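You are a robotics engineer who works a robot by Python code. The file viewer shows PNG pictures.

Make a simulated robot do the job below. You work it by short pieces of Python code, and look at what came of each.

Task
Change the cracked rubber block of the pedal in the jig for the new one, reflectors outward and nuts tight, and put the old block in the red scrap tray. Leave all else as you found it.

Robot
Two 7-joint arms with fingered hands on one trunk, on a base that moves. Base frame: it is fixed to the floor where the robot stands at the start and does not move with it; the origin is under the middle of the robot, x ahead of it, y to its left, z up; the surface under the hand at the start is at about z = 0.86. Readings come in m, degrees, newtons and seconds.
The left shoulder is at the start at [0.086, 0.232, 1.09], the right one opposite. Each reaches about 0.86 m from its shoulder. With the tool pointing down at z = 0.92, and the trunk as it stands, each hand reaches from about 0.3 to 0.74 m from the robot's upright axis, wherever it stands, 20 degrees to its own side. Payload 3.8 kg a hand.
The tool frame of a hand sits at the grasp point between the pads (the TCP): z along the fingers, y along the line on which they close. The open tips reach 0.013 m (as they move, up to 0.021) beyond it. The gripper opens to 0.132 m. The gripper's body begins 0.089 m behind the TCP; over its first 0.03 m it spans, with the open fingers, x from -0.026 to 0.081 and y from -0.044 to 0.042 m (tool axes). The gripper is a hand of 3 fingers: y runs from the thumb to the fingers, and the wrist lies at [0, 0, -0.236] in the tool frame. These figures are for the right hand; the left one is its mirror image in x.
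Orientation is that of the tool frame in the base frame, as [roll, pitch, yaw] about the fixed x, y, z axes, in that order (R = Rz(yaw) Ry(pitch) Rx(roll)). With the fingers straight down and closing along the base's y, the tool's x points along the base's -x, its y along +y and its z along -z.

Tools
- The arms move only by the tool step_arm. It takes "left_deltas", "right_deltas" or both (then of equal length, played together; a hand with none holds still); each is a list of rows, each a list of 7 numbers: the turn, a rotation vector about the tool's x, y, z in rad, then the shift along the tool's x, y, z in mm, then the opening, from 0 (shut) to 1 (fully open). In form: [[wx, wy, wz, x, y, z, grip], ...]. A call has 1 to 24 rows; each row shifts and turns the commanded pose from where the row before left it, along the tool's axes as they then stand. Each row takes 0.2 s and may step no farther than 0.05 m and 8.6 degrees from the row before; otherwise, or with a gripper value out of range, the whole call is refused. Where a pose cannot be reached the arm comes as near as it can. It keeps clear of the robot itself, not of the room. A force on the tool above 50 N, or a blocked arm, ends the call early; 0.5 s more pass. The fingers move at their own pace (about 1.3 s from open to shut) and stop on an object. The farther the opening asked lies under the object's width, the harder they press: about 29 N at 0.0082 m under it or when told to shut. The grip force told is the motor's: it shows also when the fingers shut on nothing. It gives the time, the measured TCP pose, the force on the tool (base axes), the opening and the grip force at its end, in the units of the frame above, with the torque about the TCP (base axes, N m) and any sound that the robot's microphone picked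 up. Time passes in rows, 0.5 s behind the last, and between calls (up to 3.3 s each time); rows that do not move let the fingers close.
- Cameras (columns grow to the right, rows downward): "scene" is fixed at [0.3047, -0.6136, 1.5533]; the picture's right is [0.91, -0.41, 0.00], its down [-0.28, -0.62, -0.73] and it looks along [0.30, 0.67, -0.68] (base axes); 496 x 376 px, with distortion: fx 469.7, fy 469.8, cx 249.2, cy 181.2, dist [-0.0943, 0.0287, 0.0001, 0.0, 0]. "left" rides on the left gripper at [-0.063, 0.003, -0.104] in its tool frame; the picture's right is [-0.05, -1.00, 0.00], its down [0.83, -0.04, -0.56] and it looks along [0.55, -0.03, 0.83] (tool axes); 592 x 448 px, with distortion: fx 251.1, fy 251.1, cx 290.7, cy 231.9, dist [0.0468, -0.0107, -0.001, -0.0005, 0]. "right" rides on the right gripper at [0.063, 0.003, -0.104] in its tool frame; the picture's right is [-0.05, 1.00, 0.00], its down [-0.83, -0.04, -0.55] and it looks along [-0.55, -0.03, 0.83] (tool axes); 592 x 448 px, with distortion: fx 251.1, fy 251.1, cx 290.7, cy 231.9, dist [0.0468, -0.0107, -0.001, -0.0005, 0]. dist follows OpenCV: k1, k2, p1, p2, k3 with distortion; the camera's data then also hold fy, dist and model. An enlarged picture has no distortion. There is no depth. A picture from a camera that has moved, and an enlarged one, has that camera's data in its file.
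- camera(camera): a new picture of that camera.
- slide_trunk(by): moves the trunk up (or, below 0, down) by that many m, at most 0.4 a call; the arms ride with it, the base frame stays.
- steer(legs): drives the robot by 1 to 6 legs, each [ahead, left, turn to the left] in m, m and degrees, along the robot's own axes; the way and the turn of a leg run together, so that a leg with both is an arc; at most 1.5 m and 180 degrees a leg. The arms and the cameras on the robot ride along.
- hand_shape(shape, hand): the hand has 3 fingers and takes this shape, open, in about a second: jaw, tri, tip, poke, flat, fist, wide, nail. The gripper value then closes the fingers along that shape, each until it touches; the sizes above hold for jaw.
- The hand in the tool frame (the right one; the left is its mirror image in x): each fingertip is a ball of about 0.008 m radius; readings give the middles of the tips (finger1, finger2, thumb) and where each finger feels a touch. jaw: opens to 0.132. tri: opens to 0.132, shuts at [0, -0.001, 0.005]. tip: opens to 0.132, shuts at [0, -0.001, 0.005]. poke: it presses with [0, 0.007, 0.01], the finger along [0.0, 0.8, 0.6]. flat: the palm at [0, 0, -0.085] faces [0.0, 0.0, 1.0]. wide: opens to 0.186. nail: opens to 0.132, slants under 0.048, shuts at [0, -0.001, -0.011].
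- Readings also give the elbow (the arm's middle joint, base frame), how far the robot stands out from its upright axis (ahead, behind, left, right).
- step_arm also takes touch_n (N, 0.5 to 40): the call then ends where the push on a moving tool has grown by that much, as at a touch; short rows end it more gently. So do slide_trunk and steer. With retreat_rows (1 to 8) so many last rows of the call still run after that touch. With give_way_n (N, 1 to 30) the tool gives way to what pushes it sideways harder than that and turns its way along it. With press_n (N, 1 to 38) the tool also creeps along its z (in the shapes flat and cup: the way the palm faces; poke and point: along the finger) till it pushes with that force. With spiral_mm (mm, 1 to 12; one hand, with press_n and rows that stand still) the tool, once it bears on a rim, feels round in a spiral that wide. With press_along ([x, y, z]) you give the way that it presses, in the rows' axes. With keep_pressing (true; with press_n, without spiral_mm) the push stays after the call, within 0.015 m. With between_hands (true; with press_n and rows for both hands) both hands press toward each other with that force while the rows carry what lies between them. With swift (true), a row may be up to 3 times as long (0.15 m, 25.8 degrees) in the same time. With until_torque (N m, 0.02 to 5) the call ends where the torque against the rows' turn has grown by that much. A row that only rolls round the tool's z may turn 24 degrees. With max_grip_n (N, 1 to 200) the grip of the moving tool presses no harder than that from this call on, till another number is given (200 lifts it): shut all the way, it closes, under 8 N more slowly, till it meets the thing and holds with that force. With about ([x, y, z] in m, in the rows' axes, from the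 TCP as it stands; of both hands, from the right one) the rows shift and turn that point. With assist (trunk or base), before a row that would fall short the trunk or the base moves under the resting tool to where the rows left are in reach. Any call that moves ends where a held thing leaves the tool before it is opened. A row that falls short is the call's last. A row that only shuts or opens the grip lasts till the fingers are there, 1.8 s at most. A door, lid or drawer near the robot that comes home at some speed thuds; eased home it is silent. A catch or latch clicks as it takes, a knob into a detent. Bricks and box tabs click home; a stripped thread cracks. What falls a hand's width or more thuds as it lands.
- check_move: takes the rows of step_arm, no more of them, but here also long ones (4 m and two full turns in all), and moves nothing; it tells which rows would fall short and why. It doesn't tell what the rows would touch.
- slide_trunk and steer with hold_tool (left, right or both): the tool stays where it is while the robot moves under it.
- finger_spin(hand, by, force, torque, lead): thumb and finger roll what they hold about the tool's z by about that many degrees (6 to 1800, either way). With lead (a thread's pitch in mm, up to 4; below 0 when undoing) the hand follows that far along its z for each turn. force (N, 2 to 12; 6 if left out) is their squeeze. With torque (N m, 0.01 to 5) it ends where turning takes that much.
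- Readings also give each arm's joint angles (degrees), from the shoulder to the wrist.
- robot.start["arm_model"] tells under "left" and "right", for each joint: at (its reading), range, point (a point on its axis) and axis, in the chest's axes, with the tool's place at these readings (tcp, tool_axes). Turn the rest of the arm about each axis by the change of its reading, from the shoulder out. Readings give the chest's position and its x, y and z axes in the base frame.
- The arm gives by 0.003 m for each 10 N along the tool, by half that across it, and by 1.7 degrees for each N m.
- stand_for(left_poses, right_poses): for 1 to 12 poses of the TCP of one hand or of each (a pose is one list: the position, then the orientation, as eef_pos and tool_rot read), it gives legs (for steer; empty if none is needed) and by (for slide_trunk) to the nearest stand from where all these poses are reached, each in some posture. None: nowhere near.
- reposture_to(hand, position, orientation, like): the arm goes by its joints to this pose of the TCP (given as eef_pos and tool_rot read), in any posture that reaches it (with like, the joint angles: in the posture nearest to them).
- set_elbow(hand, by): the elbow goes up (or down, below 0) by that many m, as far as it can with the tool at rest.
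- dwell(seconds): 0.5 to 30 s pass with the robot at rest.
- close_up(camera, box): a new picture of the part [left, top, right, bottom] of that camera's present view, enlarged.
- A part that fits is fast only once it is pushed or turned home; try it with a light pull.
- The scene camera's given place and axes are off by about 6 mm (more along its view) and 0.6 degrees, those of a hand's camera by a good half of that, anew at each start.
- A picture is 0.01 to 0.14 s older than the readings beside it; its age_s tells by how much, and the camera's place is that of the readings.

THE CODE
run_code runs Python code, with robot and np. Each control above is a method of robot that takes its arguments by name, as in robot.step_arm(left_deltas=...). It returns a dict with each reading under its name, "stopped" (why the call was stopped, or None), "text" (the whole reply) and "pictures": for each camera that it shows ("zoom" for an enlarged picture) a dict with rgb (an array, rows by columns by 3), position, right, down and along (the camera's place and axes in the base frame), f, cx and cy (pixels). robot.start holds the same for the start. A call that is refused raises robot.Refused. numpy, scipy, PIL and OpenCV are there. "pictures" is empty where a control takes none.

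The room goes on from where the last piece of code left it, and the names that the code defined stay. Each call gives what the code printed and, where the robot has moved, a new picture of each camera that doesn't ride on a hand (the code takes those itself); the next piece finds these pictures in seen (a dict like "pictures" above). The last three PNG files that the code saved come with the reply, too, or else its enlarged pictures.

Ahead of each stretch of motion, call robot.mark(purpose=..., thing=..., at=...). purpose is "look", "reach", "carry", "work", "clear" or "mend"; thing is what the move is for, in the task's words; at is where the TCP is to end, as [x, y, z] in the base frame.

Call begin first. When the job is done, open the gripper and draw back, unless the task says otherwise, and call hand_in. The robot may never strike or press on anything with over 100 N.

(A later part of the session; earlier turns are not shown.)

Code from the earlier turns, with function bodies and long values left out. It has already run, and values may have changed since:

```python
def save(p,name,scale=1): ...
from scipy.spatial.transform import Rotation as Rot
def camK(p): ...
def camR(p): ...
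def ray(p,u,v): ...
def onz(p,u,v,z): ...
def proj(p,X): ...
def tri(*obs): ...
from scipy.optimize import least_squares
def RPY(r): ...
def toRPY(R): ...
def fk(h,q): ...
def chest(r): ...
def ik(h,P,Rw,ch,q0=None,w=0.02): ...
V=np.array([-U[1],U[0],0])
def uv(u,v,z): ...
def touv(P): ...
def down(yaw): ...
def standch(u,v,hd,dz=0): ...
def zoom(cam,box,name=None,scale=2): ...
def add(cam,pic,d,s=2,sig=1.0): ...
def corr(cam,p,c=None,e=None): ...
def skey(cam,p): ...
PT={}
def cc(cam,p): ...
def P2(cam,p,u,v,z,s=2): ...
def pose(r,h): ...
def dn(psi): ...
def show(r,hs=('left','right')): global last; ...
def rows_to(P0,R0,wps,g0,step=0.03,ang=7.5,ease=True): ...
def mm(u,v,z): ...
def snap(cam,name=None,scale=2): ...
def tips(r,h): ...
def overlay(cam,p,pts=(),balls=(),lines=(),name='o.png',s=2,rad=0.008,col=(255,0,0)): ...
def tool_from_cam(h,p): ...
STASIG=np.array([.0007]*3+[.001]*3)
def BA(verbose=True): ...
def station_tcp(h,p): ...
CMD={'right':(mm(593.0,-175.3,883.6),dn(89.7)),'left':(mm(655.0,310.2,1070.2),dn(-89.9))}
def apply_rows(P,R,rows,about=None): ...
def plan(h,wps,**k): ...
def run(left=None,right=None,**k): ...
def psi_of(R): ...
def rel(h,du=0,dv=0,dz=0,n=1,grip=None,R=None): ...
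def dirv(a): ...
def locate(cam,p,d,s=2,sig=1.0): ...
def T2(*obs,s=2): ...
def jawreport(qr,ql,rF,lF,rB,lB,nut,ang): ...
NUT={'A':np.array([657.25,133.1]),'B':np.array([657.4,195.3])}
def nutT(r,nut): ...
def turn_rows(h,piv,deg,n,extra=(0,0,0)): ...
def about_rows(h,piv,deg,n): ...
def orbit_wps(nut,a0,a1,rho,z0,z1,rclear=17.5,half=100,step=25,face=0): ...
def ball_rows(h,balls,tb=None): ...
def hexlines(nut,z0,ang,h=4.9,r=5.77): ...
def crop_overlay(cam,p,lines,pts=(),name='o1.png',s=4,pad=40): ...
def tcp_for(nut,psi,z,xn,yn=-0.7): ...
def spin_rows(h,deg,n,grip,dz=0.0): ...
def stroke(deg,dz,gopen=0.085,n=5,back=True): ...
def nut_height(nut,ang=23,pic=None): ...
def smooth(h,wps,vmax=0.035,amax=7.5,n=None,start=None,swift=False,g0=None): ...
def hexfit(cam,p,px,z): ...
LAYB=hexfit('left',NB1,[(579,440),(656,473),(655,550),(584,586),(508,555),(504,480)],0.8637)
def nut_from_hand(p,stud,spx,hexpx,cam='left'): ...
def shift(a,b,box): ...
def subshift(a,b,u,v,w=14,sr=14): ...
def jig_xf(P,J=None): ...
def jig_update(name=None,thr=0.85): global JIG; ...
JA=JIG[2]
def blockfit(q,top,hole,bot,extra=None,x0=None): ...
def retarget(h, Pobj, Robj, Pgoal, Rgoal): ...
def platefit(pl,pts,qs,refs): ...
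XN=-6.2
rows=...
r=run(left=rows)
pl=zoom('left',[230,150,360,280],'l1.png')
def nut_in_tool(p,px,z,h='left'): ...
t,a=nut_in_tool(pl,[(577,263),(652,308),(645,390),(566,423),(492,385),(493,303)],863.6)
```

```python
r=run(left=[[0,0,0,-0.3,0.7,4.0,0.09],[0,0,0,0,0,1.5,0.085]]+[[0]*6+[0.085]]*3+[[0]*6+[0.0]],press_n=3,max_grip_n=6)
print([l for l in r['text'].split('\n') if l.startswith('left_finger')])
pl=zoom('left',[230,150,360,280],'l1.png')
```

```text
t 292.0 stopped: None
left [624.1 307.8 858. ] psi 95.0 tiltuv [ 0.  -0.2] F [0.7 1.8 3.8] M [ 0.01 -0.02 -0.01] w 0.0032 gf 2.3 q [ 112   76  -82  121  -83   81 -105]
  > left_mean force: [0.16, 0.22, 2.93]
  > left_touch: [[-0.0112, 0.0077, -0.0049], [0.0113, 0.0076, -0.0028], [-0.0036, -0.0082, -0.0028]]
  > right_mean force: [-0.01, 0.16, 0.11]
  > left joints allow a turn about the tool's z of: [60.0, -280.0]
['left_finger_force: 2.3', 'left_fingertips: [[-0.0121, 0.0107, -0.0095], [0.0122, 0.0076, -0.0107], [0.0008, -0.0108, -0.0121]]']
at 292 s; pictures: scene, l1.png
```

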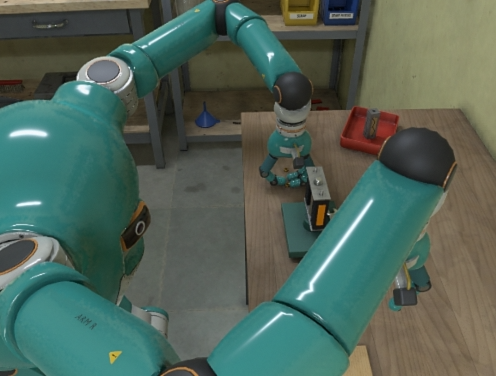

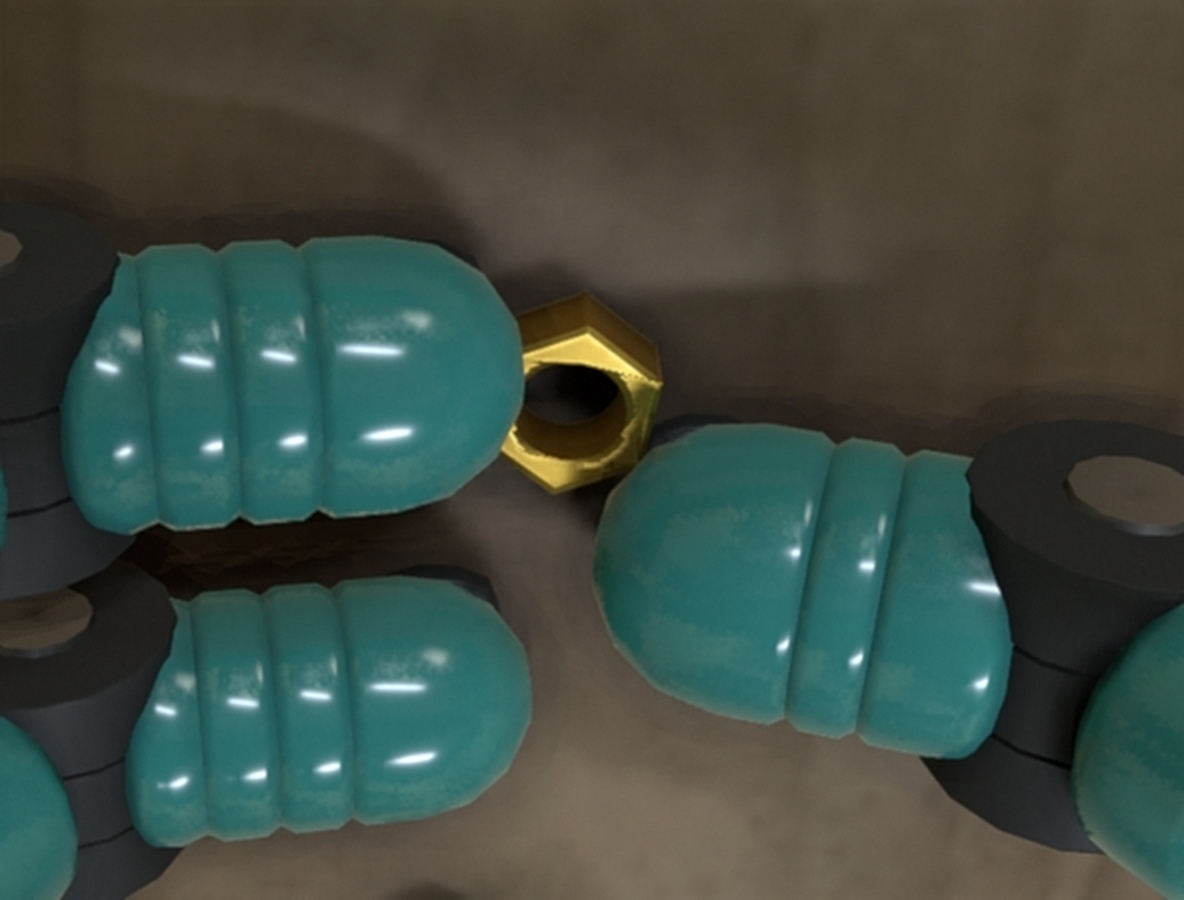

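```python
CMD['left']=(mm(624.2,307.6,857.4),dn(95))
B=NUT['B']
t=touv(tcp_for(B,104,1005,XN))*1000
robot.mark(purpose='carry',thing='nut of the sound block',at=[float(x) for x in mm(t[0],t[1],993)])
r=run(left=rel('left',dz=16,n=3,grip=0.0),max_grip_n=7)
print([l for l in r['text'].split('\n') if l.startswith('left_finger')])
pl=zoom('left',[230,150,360,280],'l1.png')
```

```text
t 293.0 stopped: None
left [623.5 308.5 871.8] psi 95.0 tiltuv [-0.1 -0.2] F [-0.4  0.8 -0.1] M [-0.    0.01 -0.03] w 0.0018 gf 7.2 q [ 113   77  -81  121  -81   82 -106]
  > left_touch: [[-0.0091, 0.0051, -0.0046], -, [-0.0051, -0.0039, -0.0033]]
  > left joints allow a turn about the tool's z of: [60.0, -280.0]
   cmd left [624.2 307.6 873.4] meas-cmd [-0.7  0.9 -1.6]
['left_finger_force: 7.2', 'left_fingertips: [[-0.0121, 0.0107, -0.0095], [0.012, 0.0049, -0.0132], [-0.0011, -0.0098, -0.0122]]']
at 293 s; pictures: scene, l1.png
```

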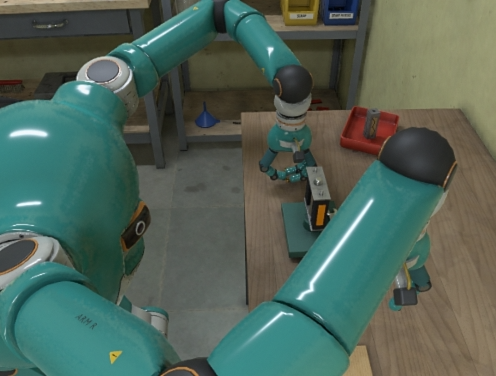

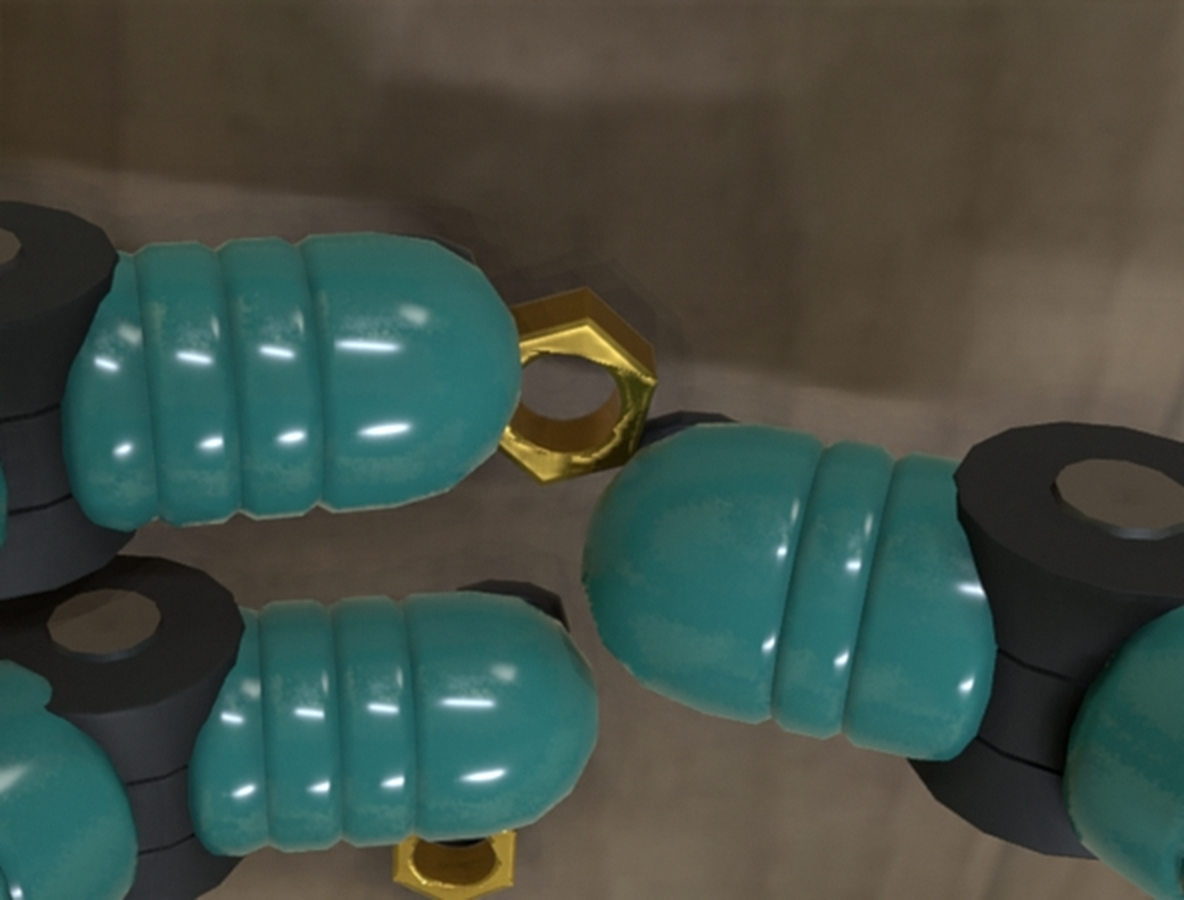

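```python
r=robot.dwell(seconds=1.0);show(r,('left',))
plb=zoom('left',[230,150,360,280],'l1.png')
print(subshift(pl,plb,590,325),subshift(pl,plb,550,470))
def nutpose(p,top,bot,h='left'):
    # top/bot: dict vertex index -> px ; vertex 0 points to tool -x, indices clockwise in the picture
    q=corr(h,p,np.zeros(6),None) if False else cc(h,p)
    P,R=station_tcp(h,p)
    def T(x): return Rot.from_euler('z',x[5],degrees=True).as_matrix(),Rot.from_rotvec(np.radians([x[3],x[4],0])).as_matrix()
    def pts(x):
        Rz,Rt=T(x);o={}
        for k in range(6):
            a=np.radians(180+60*k);v=5.77*np.array([np.cos(a),np.sin(a),0])
            o['t',k]=x[:3]+Rt@Rz@(v+[0,0,-2.45]);o['b',k]=x[:3]+Rt@Rz@(v+[0,0,2.45])
        return o
    def f(x):
        o=pts(x);e=[]
        for s_,d in (('t',top),('b',bot)):
            for k,px in d.items(): e+=list((proj(q,[P+R@o[s_,k]/1000])[0]+.5)*2-.5-px)
        return np.r_[np.array(e)/1.5,(x[2]+4.0)/0.7]
    s=least_squares(f,[-6,0,-4,0,0,5]);x=s.x;Rz,Rt=T(x)
    print('nut centre in tool',x[:3].round(2),'tilt xy',x[3:5].round(1),'rot',x[5].round(1),'underside centre',(x[:3]+Rt@[0,0,2.45]).round(2),'res',(np.abs(s.fun[:-1]).max()*1.5).round(1));return x,x[:3]+Rt@[0,0,2.45]
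x,ub=nutpose(plb,{0:(590,319),1:(657,380),3:(545,483)},{0:(587,287),1:(652,346),5:(508,308)})
```

```text
t 294.0 stopped: None
left [623.6 308.4 871.7] psi 95.0 tiltuv [-0.1 -0.2] F [ 0.3 -0.4  0.1] M [-0.01 -0.02 -0.03] w 0.0018 gf 7.0 q [ 113   77  -81  121  -82   82 -106]
  > left_mean force: [-0.05, -0.14, -0.17]
  > left_touch: [[-0.0076, 0.0046, -0.0042], -, [-0.0055, -0.0041, -0.0046]]
  > right_mean force: [-0.35, -0.32, 0.01]
(array([ 0.1261, -0.0804], dtype=float32), 0.9972907900810242) (array([ 0.2118, -0.2265], dtype=float32), 0.9913797378540039)
nut centre in tool [-6.1   0.37 -2.7 ] tilt xy [1.3 2.3] rot 11.2 underside centre [-6.    0.32 -0.25] res 6.1
at 294 s; pictures: scene, l1.png
```

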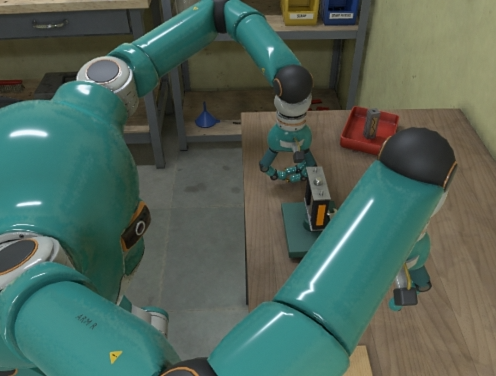

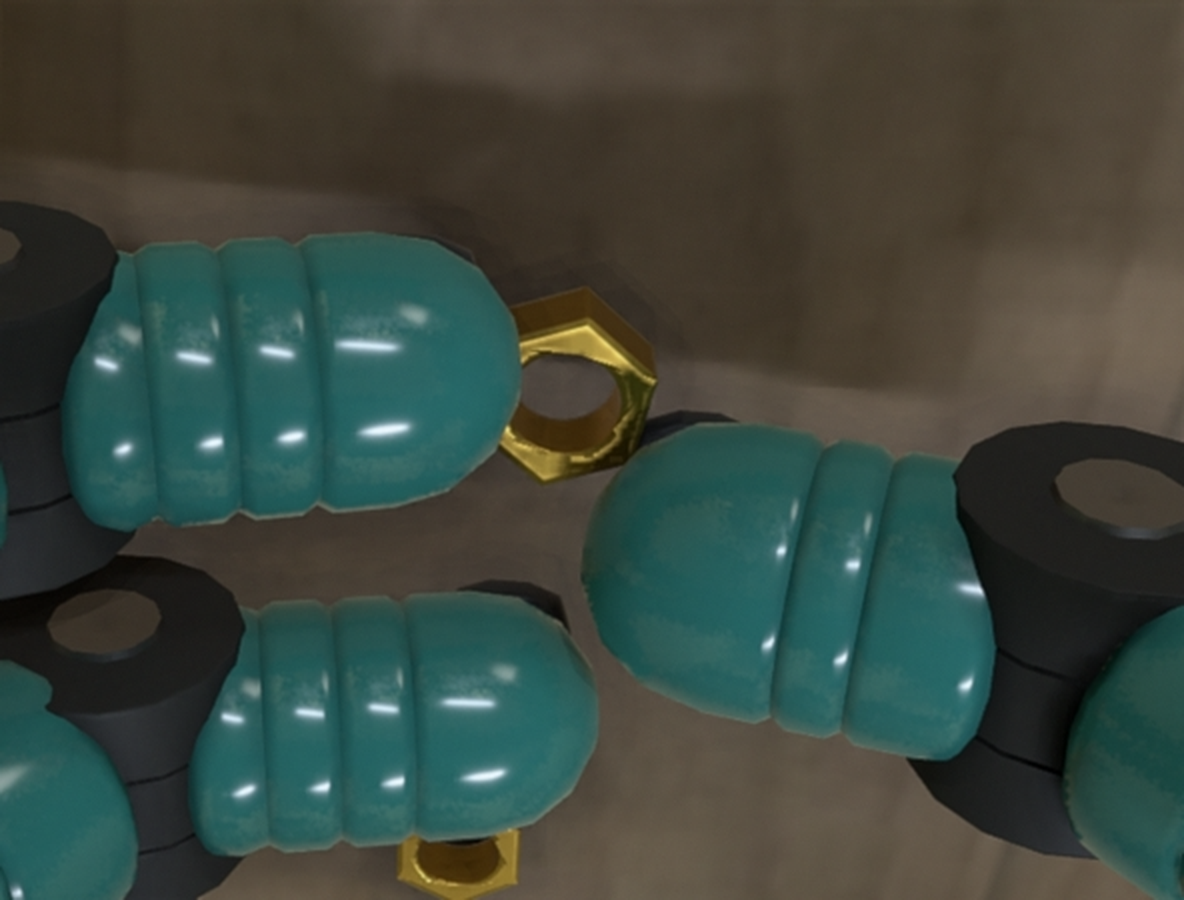

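```python
jig_update()
B=NUT['B']
t=touv(tcp_for(B,104,1005,-6.5,0.3))*1000
rows=smooth('left',[(626,303,935,96,0.0),(641,262,1008,100,0.0),(t[0]-1,t[1]+10,1013,103.5,0.0),(t[0]+1.2,t[1],1005,104,0.0)],vmax=0.032)
print(len(rows),t)
r=run(left=rows)
print([l for l in r['text'].split('\n') if l.startswith('left_finger')])
pl=zoom('left',[230,120,360,250],'l1.png')
ps2=zoom('scene',[300,152,336,184],'s2.png')
```

```text
jig [1.41 0.05 1.26] n 4 res 0.32 A [659.35 133.16] B [658.13 195.34]
10 [ 656.2638  201.5792 1005.    ]
t 296.5 stopped: None
left [ 658.7  201.6 1001.8] psi 103.9 tiltuv [-0.  -0.2] F [ 0.  -0.6  0. ] M [-0.02 -0.03 -0.01] w 0.0017 gf 7.4 q [130  58 -76 100 -69  95 -94]
  > left_touch: [[-0.0076, 0.0055, -0.0038], -, [-0.0052, -0.0036, -0.0034]]
  > left joints allow a turn about the tool's z of: [80.0, -290.0]
   cmd left [ 657.5  201.6 1005. ] meas-cmd [ 1.3  0.  -3.2]
['left_finger_force: 7.4', 'left_fingertips: [[-0.0121, 0.0107, -0.0095], [0.012, 0.0049, -0.0132], [-0.0011, -0.0098, -0.0122]]']
at 296 s; pictures: scene, l1.png, s2.png
```

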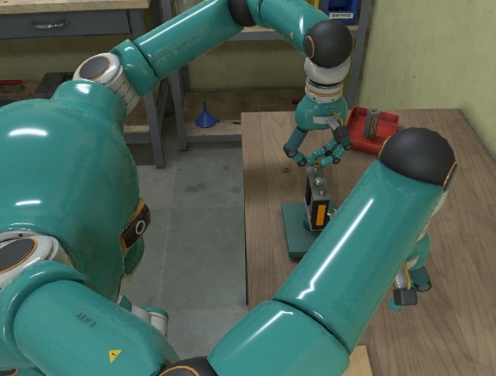

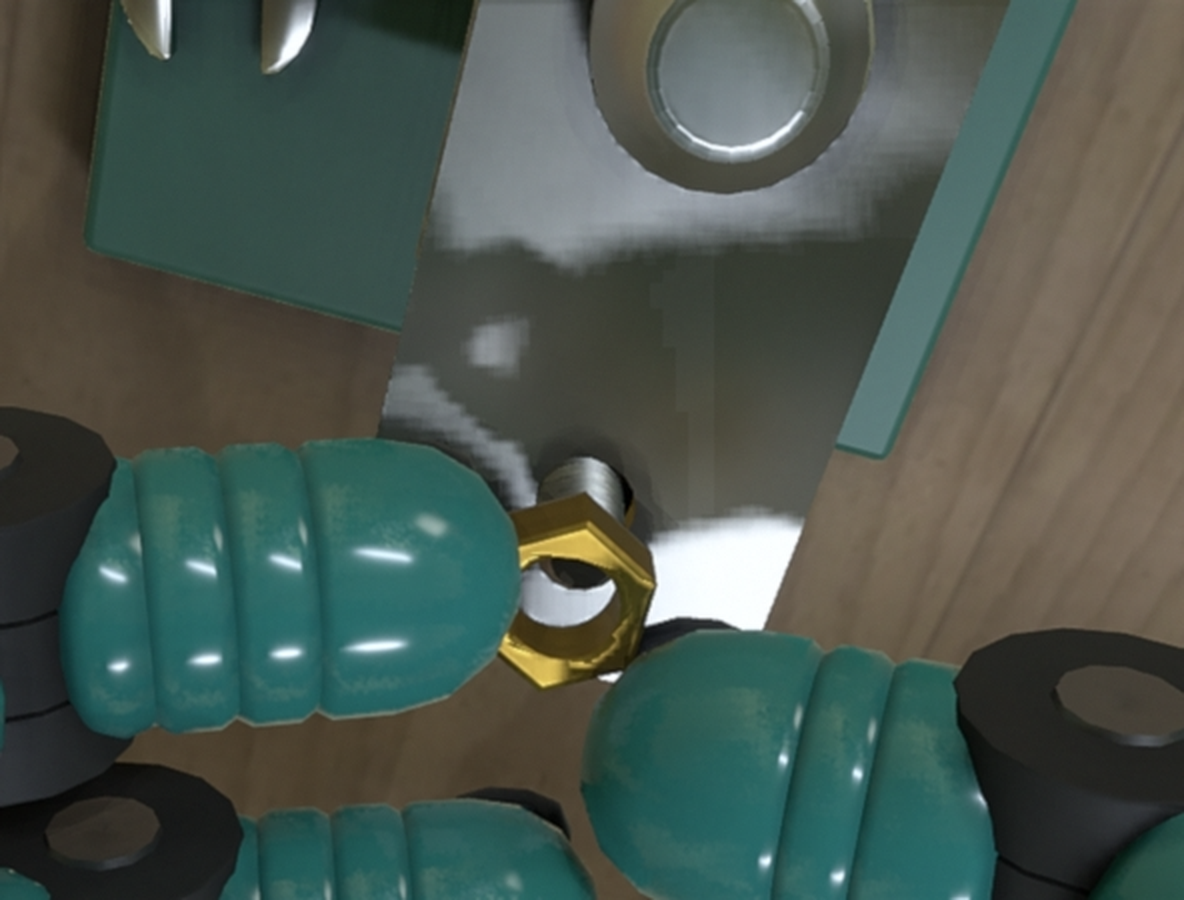

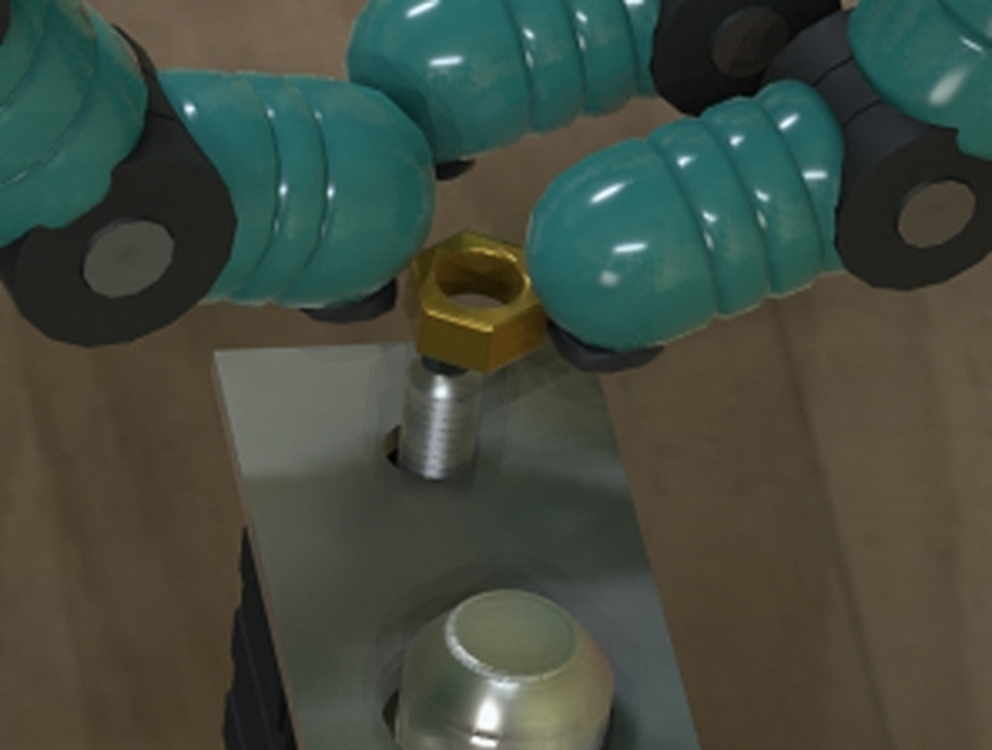

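```python
def nutfit2(pl,refs,L,qs,S,x0,h='left'):
    # L,S: {('t'|'b',k):px}; vertex k at angle ang-60k (clockwise seen from above)
    def pts(x):
        Rt=Rot.from_rotvec(np.radians([x[3],x[4],0])).as_matrix();o={}
        for k in range(6):
            v=np.r_[5.77*dirv(x[5]-60*k),0]
            o['t',k]=x[:3]+Rt@(v+[0,0,2.25]);o['b',k]=x[:3]+Rt@(v+[0,0,-2.25])
        o['h']=x[:3]+Rt@[0,0,2.45];o['u']=x[:3]+Rt@[0,0,-2.45]
        return o
    def f(x):
        q=corr(h,pl,None,x[6:12]);o=pts(x);e=[]
        for k,px in L.items(): e+=list(((proj(q,[mm(*o[k])])[0]+.5)*2-.5-px)/2.5)
        for k,px in S.items(): e+=list(((proj(qs,[mm(*o[k])])[0]+.5)*2-.5-px)/2.5)
        for k,px in refs.items(): e+=list(((proj(q,[PT[k]])[0]+.5)*2-.5-px)/3)
        return np.r_[e,x[6:12]/STASIG]
    s=least_squares(f,np.r_[x0,np.zeros(6)],x_scale=np.r_[np.ones(6),np.ones(6)*1e-3]);x=s.x;o=pts(x)
    print('nut centre',x[:3].round(2),'rot about u,v',x[3:5].round(1),'ang',x[5].round(1),'underside',o['u'].round(2),'res',np.abs(s.fun[:-6]).max().round(1),(x[6:9]*1000).round(1));return x,o['u']
x,ub=nutfit2(pl,{'dome':(738,72),'sB':(581,560)},{('t',0):(588,526),('b',0):(585,493),('t',1):(656,587),('b',1):(650,553),('t',3):(543,689)},
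 cc('scene',ps2),{('t',0):(490,328),('b',0):(487,374),('t',1):(416,312),('b',1):(416,352),('t',2):(412,262),('t',3):(467,231),'h':(480,275)},[658,195,1006,0,0,273])
print(NUT['B'],((proj(cc('scene',ps2),[PT['sB'],PT['dome']])+.5)*2-.5).round(0))
```

```text
nut centre [ 659.91  194.61 1006.78] rot about u,v [ 1.4 -2.4] ang 271.4 underside [ 660.01  194.67 1004.34] res 1.7 [-1.6 -1.  -0.3]
[658.1274 195.3448] [[446. 362.]
 [510. 635.]]
at 296 s; pictures: none, as the robot has not moved
```

```python
r=run(left=rel('left',du=-1.9,dv=0.65,dz=-1.0,n=1,grip=0.0)+rel('left',dz=-1.8,n=1,grip=0.0))
pl=zoom('left',[230,120,360,250],'l1.png')
ps2=zoom('scene',[300,152,336,184],'s2.png')
```

```text
t 297.2 stopped: None
left [655.6 201.9 999.4] psi 103.9 tiltuv [-0.  -0.3] F [ 0.8 -0.   0.5] M [ 0.01  0.   -0.03] w 0.0017 gf 6.8 q [129  58 -76 101 -70  95 -93]
  > left_touch: [[-0.0081, 0.0052, -0.0035], -, [-0.0043, -0.0048, -0.004]]
  > left joints allow a turn about the tool's z of: [80.0, -280.0]
   cmd left [ 655.6  202.2 1002.2] meas-cmd [-0.  -0.3 -2.8]
at 297 s; pictures: scene, l1.png, s2.png
```

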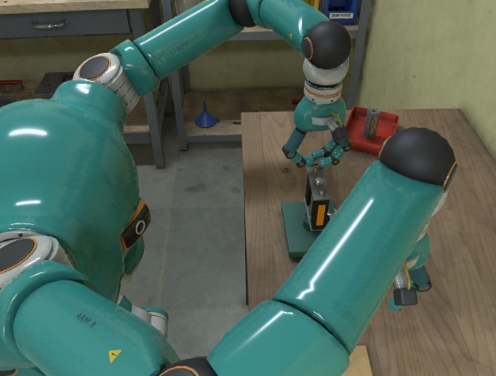

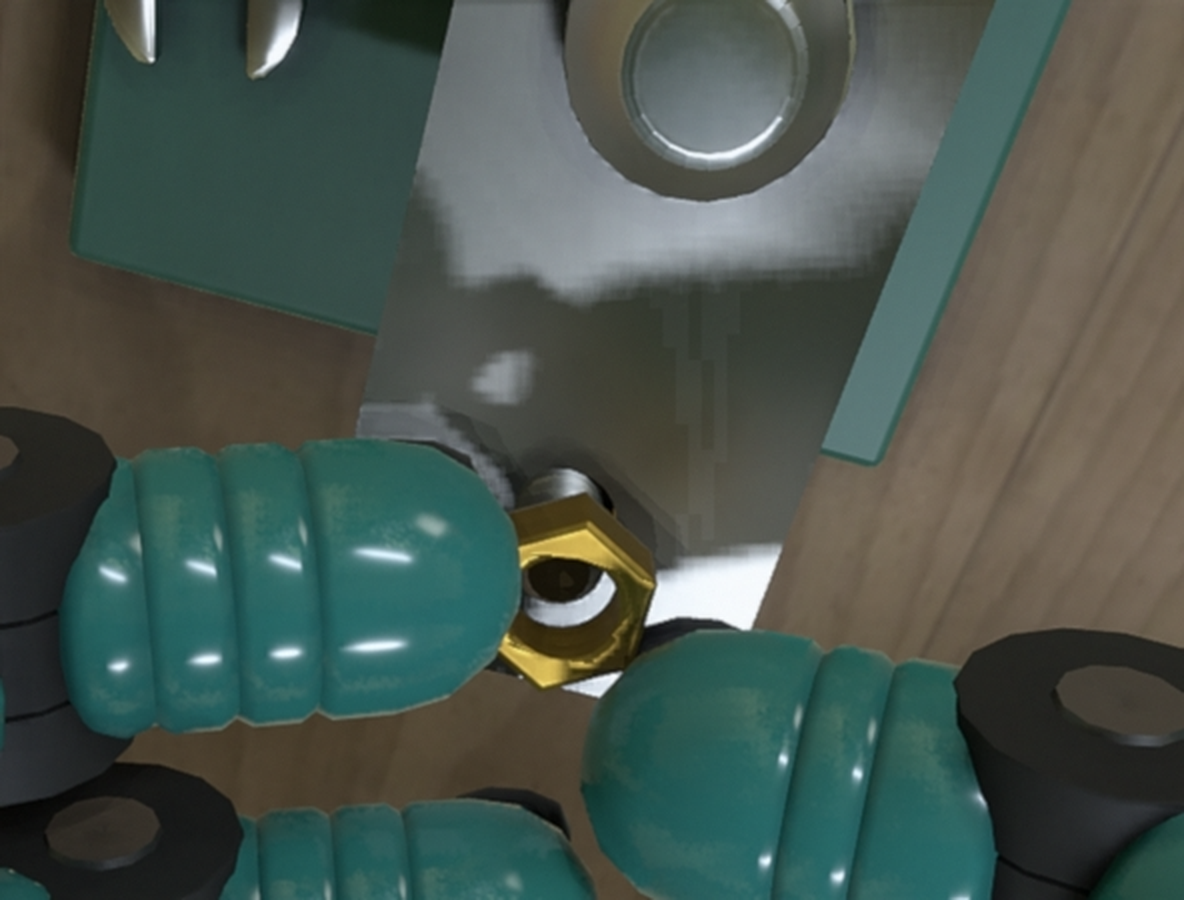

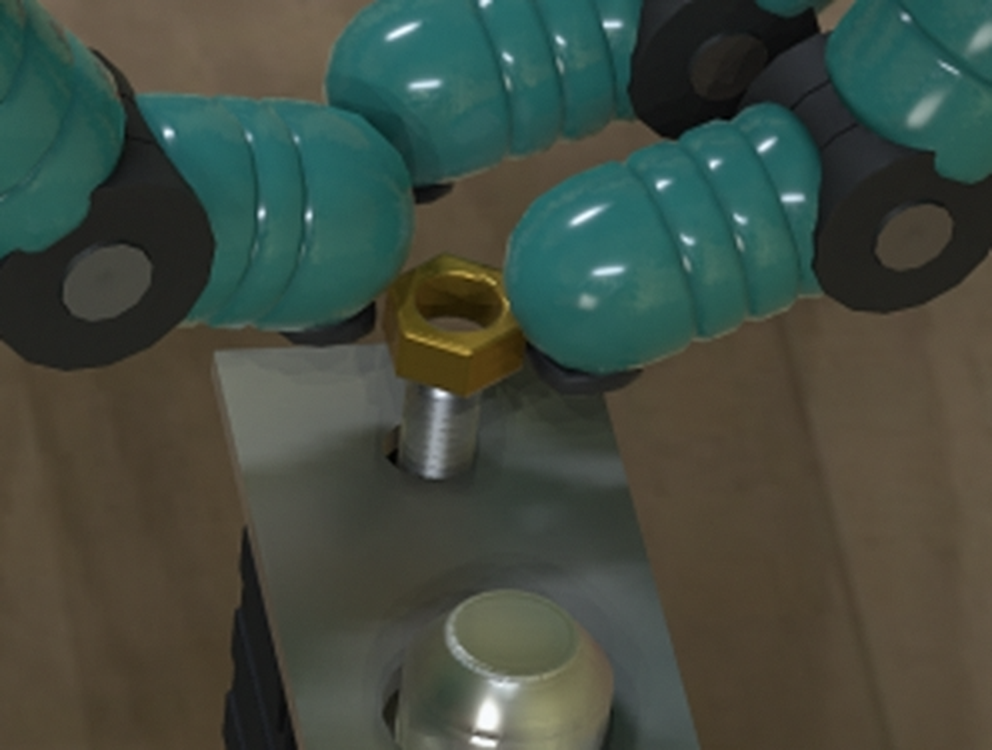

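```python
LB={('t',0):(588,526),('b',0):(585,493),('t',1):(656,587),('b',1):(650,553),('t',3):(543,689)}
x,ub=nutfit2(pl,{'dome':(714,79),'sB':(560,574)},LB,
 cc('scene',ps2),{('t',0):(469,352),('b',0):(466,397),('t',1):(397,336),('b',1):(397,375),('t',2):(393,285),('t',3):(446,254),'h':(459,298)},[658,195,1004,0,0,273])
d=NUT['B']-ub[:2];print(d)
if np.linalg.norm(d)<1.0:
    r=run(left=rel('left',du=d[0],dv=d[1],dz=-0.8,n=1,grip=0.0)+rel('left',dz=-8.5,n=8,grip=0.0),touch_n=2.0)
    print([l for l in r['text'].split('\n') if l.startswith('left_finger')])
    pl=zoom('left',[230,120,360,250],'l1.png')
    ps2=zoom('scene',[300,152,336,184],'s2.png')
```

```text
nut centre [ 658.46  194.22 1004.8 ] rot about u,v [ 1.6 -2.5] ang 271.5 underside [ 658.56  194.29 1002.36] res 2.1 [-1.6 -0.8  0.2]
[-0.4369  1.0552]
at 297 s; pictures: none, as the robot has not moved
```

```python
r=run(left=rel('left',du=-0.1,dv=1.0,dz=-0.6,n=1,grip=0.0)+rel('left',dz=-9,n=8,grip=0.0),touch_n=2.0)
print([l for l in r['text'].split('\n') if l.startswith('left_finger')])
pl=zoom('left',[230,120,360,250],'l1.png')
ps2=zoom('scene',[300,152,336,184],'s2.png')
```

```text
t 298.9 stopped: stopped in row 6 (left hand): the force on the tool changed by as much as was asked; the commanded pose now lies on the row's line, as far along as the tool got
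left [655.1 204.6 997.1] psi 103.9 tiltuv [-0.  -0.3] F [ 0.9  0.4 -0.2] M [0.02 0.01 0.06] w 0.0012 gf 7.2 q [129  59 -76 102 -70  95 -93]
  > left_touch: [[-0.0067, 0.0047, -0.0036], -, [-0.0044, -0.0052, -0.0053]]
  > left joints allow a turn about the tool's z of: [80.0, -290.0]
  > stopped in row 6 (left hand): the force on the tool changed by as much as was asked; the commanded pose now lies on the row's line, as far along as the tool got
['left_finger_force: 7.2', 'left_fingertips: [[-0.0119, 0.0102, -0.0114], [0.0122, 0.0033, -0.0126], [-0.0011, -0.0098, -0.0122]]']
at 299 s; pictures: scene, l1.png, s2.png
```

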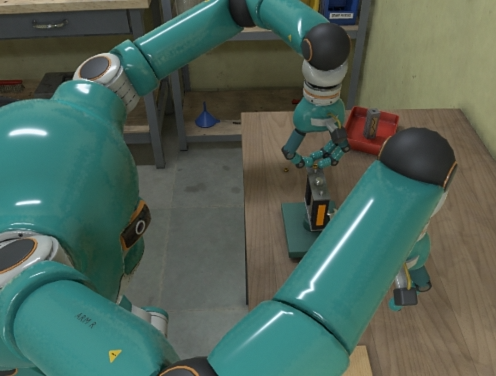

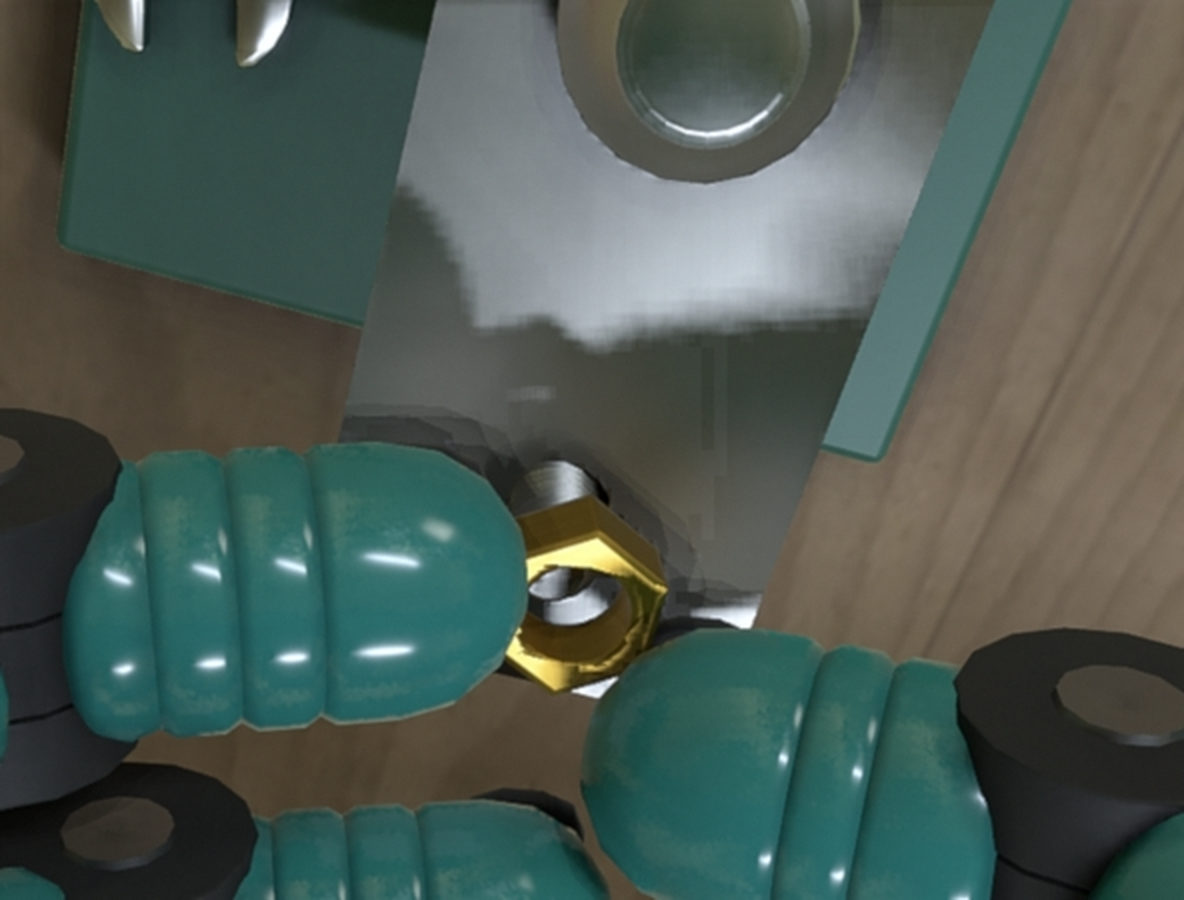

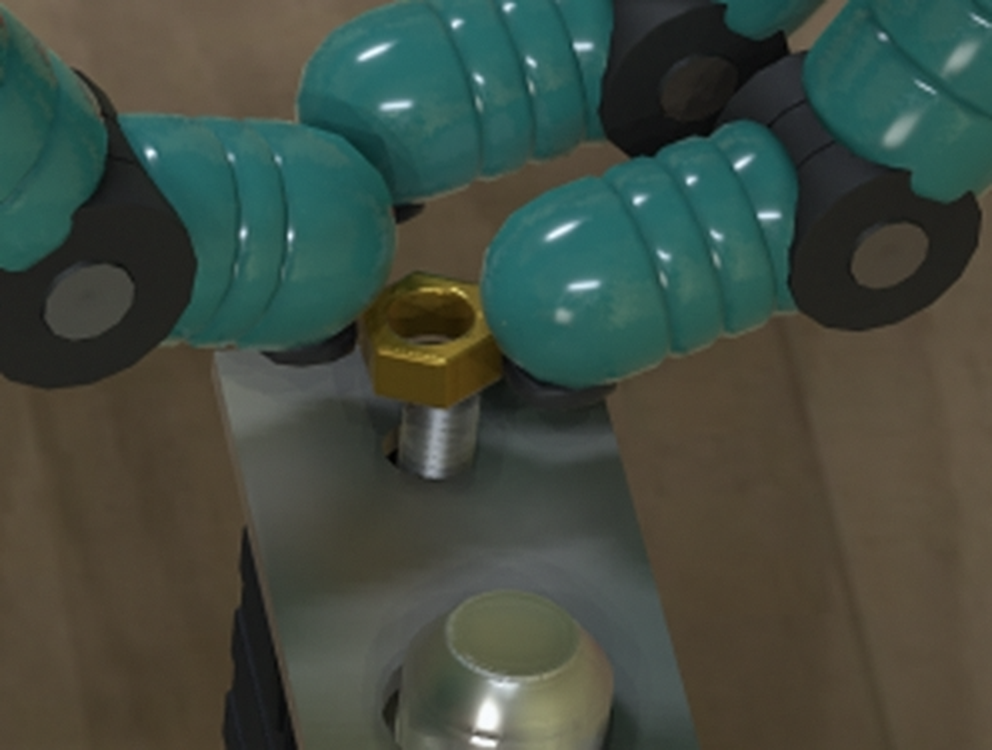

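```python
LB={('t',0):(597,537),('b',0):(594,496),('t',1):(667,590),('b',1):(659,548),('t',3):(555,692)}
x,ub=nutfit2(pl,{'dome':(713,52),'sB':(556,566)},LB,
 cc('scene',ps2),{('t',0):(443,362),('b',0):(443,407),('t',1):(372,352),('b',1):(375,394),('t',2):(366,303),('t',3):(418,271),'h':(433,313)},[658,195,1002,0,0,273])
d=NUT['B']-ub[:2];print(d)
```

```text
nut centre [ 657.    195.98 1001.85] rot about u,v [-2.8 -5.6] ang 272.6 underside [657.24 195.86 999.41] res 2.2 [-1.5 -0.3  0.4]
[ 0.8858 -0.5187]
at 299 s; pictures: none, as the robot has not moved
```

```python
r=run(left=rel('left',du=0.75,dv=-0.45,dz=0.0,n=1,grip=0.0)+rel('left',dz=-6.5,n=8,grip=0.0),touch_n=2.2)
print([l for l in r['text'].split('\n') if l.startswith('left_finger')])
pl=zoom('left',[230,120,360,250],'l1.png')
ps2=zoom('scene',[300,152,336,184],'s2.png')
```

```text
t 300.1 stopped: stopped in row 4 (left hand): the force on the tool changed by as much as was asked; the commanded pose now lies on the row's line, as far along as the tool got
left [654.5 204.3 996.6] psi 103.9 tiltuv [-0.  -0.3] F [0.1 0.1 0.5] M [-0.03 -0.02  0.  ] w 0.0014 gf 6.9 q [129  59 -76 102 -70  95 -93]
  > left_touch: [[-0.0067, 0.0051, -0.0045], -, [-0.0038, -0.005, -0.0047]]
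  > left joints allow a turn about the tool's z of: [80.0, -290.0]
  > stopped in row 4 (left hand): the force on the tool changed by as much as was asked; the commanded pose now lies on the row's line, as far along as the tool got
['left_finger_force: 6.9', 'left_fingertips: [[-0.0119, 0.0102, -0.0114], [0.0122, 0.0033, -0.0126], [-0.0011, -0.0098, -0.0122]]']
at 300 s; pictures: scene, l1.png, s2.png
```

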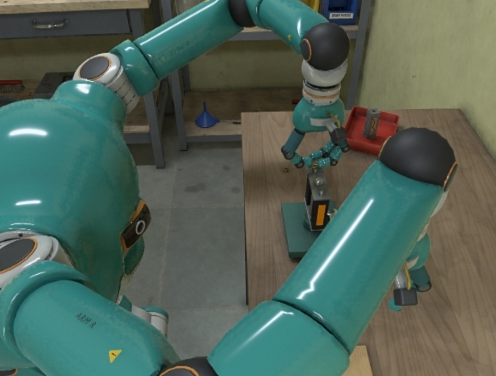

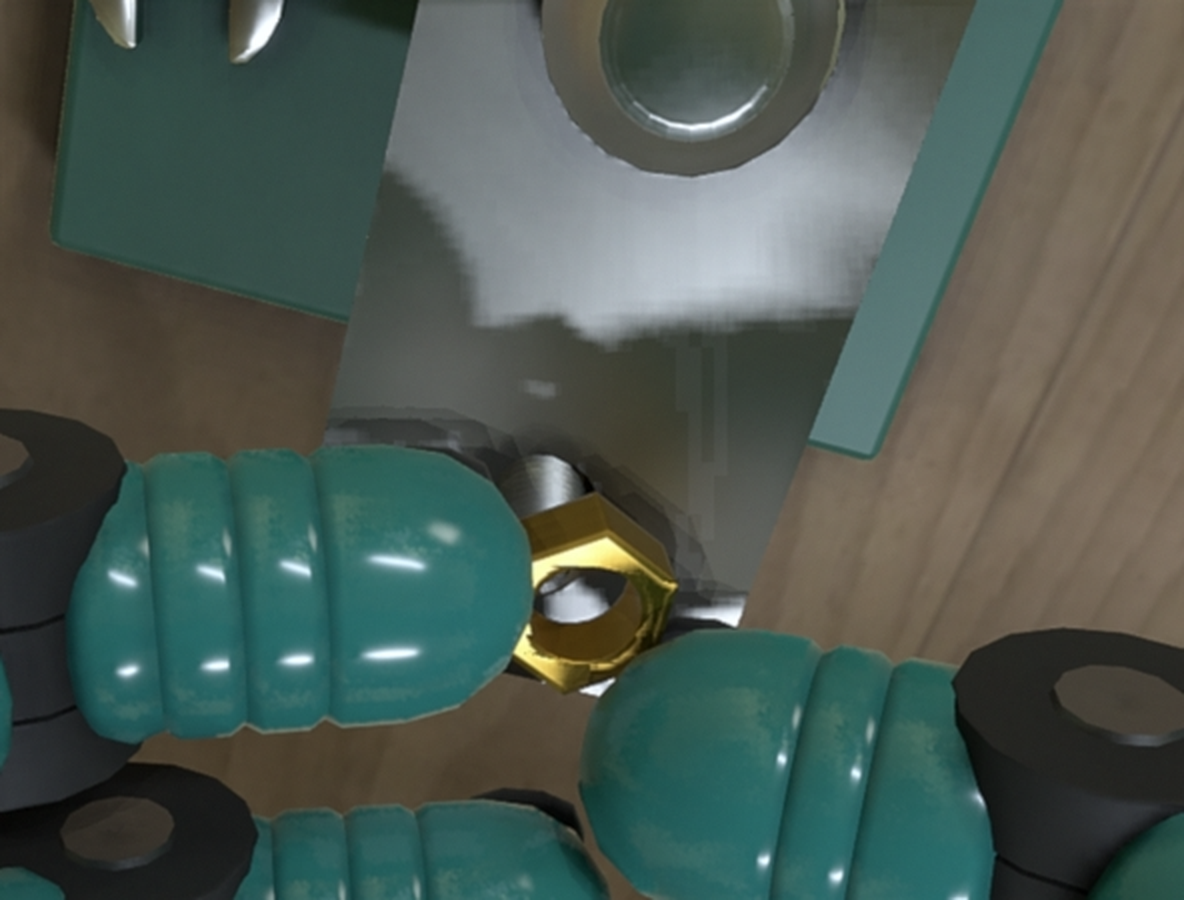

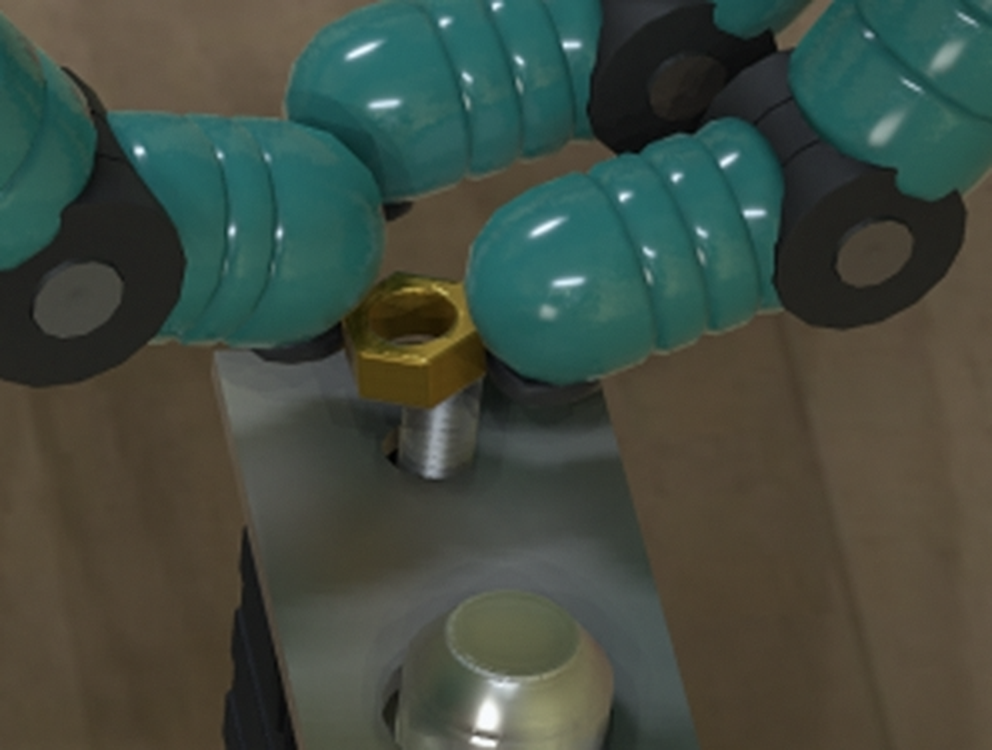

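```python
LB={('t',0):(606,534),('b',0):(598,493),('t',1):(677,585),('b',1):(665,545),('t',3):(565,694)}
x,ub=nutfit2(pl,{'dome':(696,44)},LB,
 cc('scene',ps2),{('t',0):(427,362),('b',0):(430,408),('t',1):(355,355),('b',1):(361,397),('t',2):(346,306),('t',3):(400,271),'h':(412,314)},[658,195,1002,0,0,273])
d=NUT['B']-ub[:2];print(d)
print(r['text'])
```

```text
nut centre [ 655.61  195.56 1002.26] rot about u,v [-1.8 -8.4] ang 273.6 underside [655.97 195.49 999.83] res 1.5 [-2.6 -0.3  0.2]
[ 2.1557 -0.1425]
t: 300.1
left_eef_pos: [0.6826, -0.0641, 0.9966]
left_tool_rot: [-179.9, 0.3, 81.2]
left_ft_force: [0.1, 0.1, 0.5]
left_moment: [-0.04, -0.01, 0.0]
left_gripper_width: 0.0014
left_finger_force: 6.9
left_shape: nail
left_fingertips: [[-0.0119, 0.0102, -0.0114], [0.0122, 0.0033, -0.0126], [-0.0011, -0.0098, -0.0122]]
left_touch: [[-0.0067, 0.0051, -0.0045], -, [-0.0038, -0.005, -0.0047]]
left_joint angles: [128.8, 58.9, -76.2, 101.9, -69.8, 94.8, -92.9]
left_elbow: [0.6854, 0.2341, 1.1974]
right_eef_pos: [0.589, -0.371, 1.0295]
right_tool_rot: [179.6, -0.2, -112.8]
right_ft_force: [0.7, 1.2, 0.0]
right_moment: [0.02, -0.02, -0.03]
right_gripper_width: 0.0436
right_finger_force: 0.0
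right_shape: tri
right_fingertips: [[0.012, 0.0295, 0.0071], [-0.0121, 0.0295, 0.0055], [0.0001, -0.0311, 0.0039]]
right_joint angles: [130.9, 74.5, -80.8, 96.1, -68.3, 99.5, 51.4]
right_elbow: [0.3212, -0.487, 1.2081]
left joints allow a turn about the tool's z of: [80.0, -290.0]
trunk travel left (down, up): [-0.378, 0.103]
robot x, y, heading: [0.211, 0.0378, -23.2]
stands out: [0.579, 0.28, 0.428, 0.509]
chest position: [0.2475, 0.0219, 1.0769]
chest axes: [[0.8231, -0.3527, -0.4451], [0.3939, 0.9192, 0.0], [0.4091, -0.1753, 0.8955]]
stopped in row 4 (left hand): the force on the tool changed by as much as was asked; the commanded pose now lies on the row's line, as far along as the tool got
at 300 s; pictures: none, as the robot has not moved
```

```python
robot.mark(purpose='mend',thing='nut of the sound block',at=[float(x) for x in mm(656.5,202,993)])
Pc,Rc=CMD['left']
Q=Rot.from_rotvec(V*np.radians(5.0)).as_matrix()
Pt=station_tcp('left',pl)[0];C=mm(*ub)
Pn=Pc+(C+Q@(Pt-C)-Pt)+mm(2.1,-0.15,1.3)-mm(0,0,0)
print((touv(Pn-Pc)*1000).round(2))
rows=rel('left',dz=1.0,n=1,grip=0.0)
rows+=rows_to(Pc+np.array([0,0,0.001]),Rc,[(Pn,Q@Rc,0.0)],0.0,step=0.001)
print(len(rows))
r=run(left=rows)
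pl=zoom('left',[230,120,360,250],'l1.png')
ps2=zoom('scene',[300,152,336,184],'s2.png')
```

```text
[ 1.79 -0.15  1.28]
3
t 301.2 stopped: None
left [658.3 203.8 998.6] psi 103.7 tiltuv [-5.1 -0.1] F [ 0.  -0.6  0.4] M [-0.01 -0.01  0.01] w 0.0014 gf 6.9 q [128  57 -76  96 -66  98 -96]
  > left_touch: [[-0.0064, 0.0046, -0.0038], -, [-0.0037, -0.0051, -0.0055]]
  > left joints allow a turn about the tool's z of: [80.0, -290.0]
   cmd left [656.2 204.1 997.9] meas-cmd [ 2.1 -0.3  0.7]
at 301 s; pictures: scene, l1.png, s2.png
```

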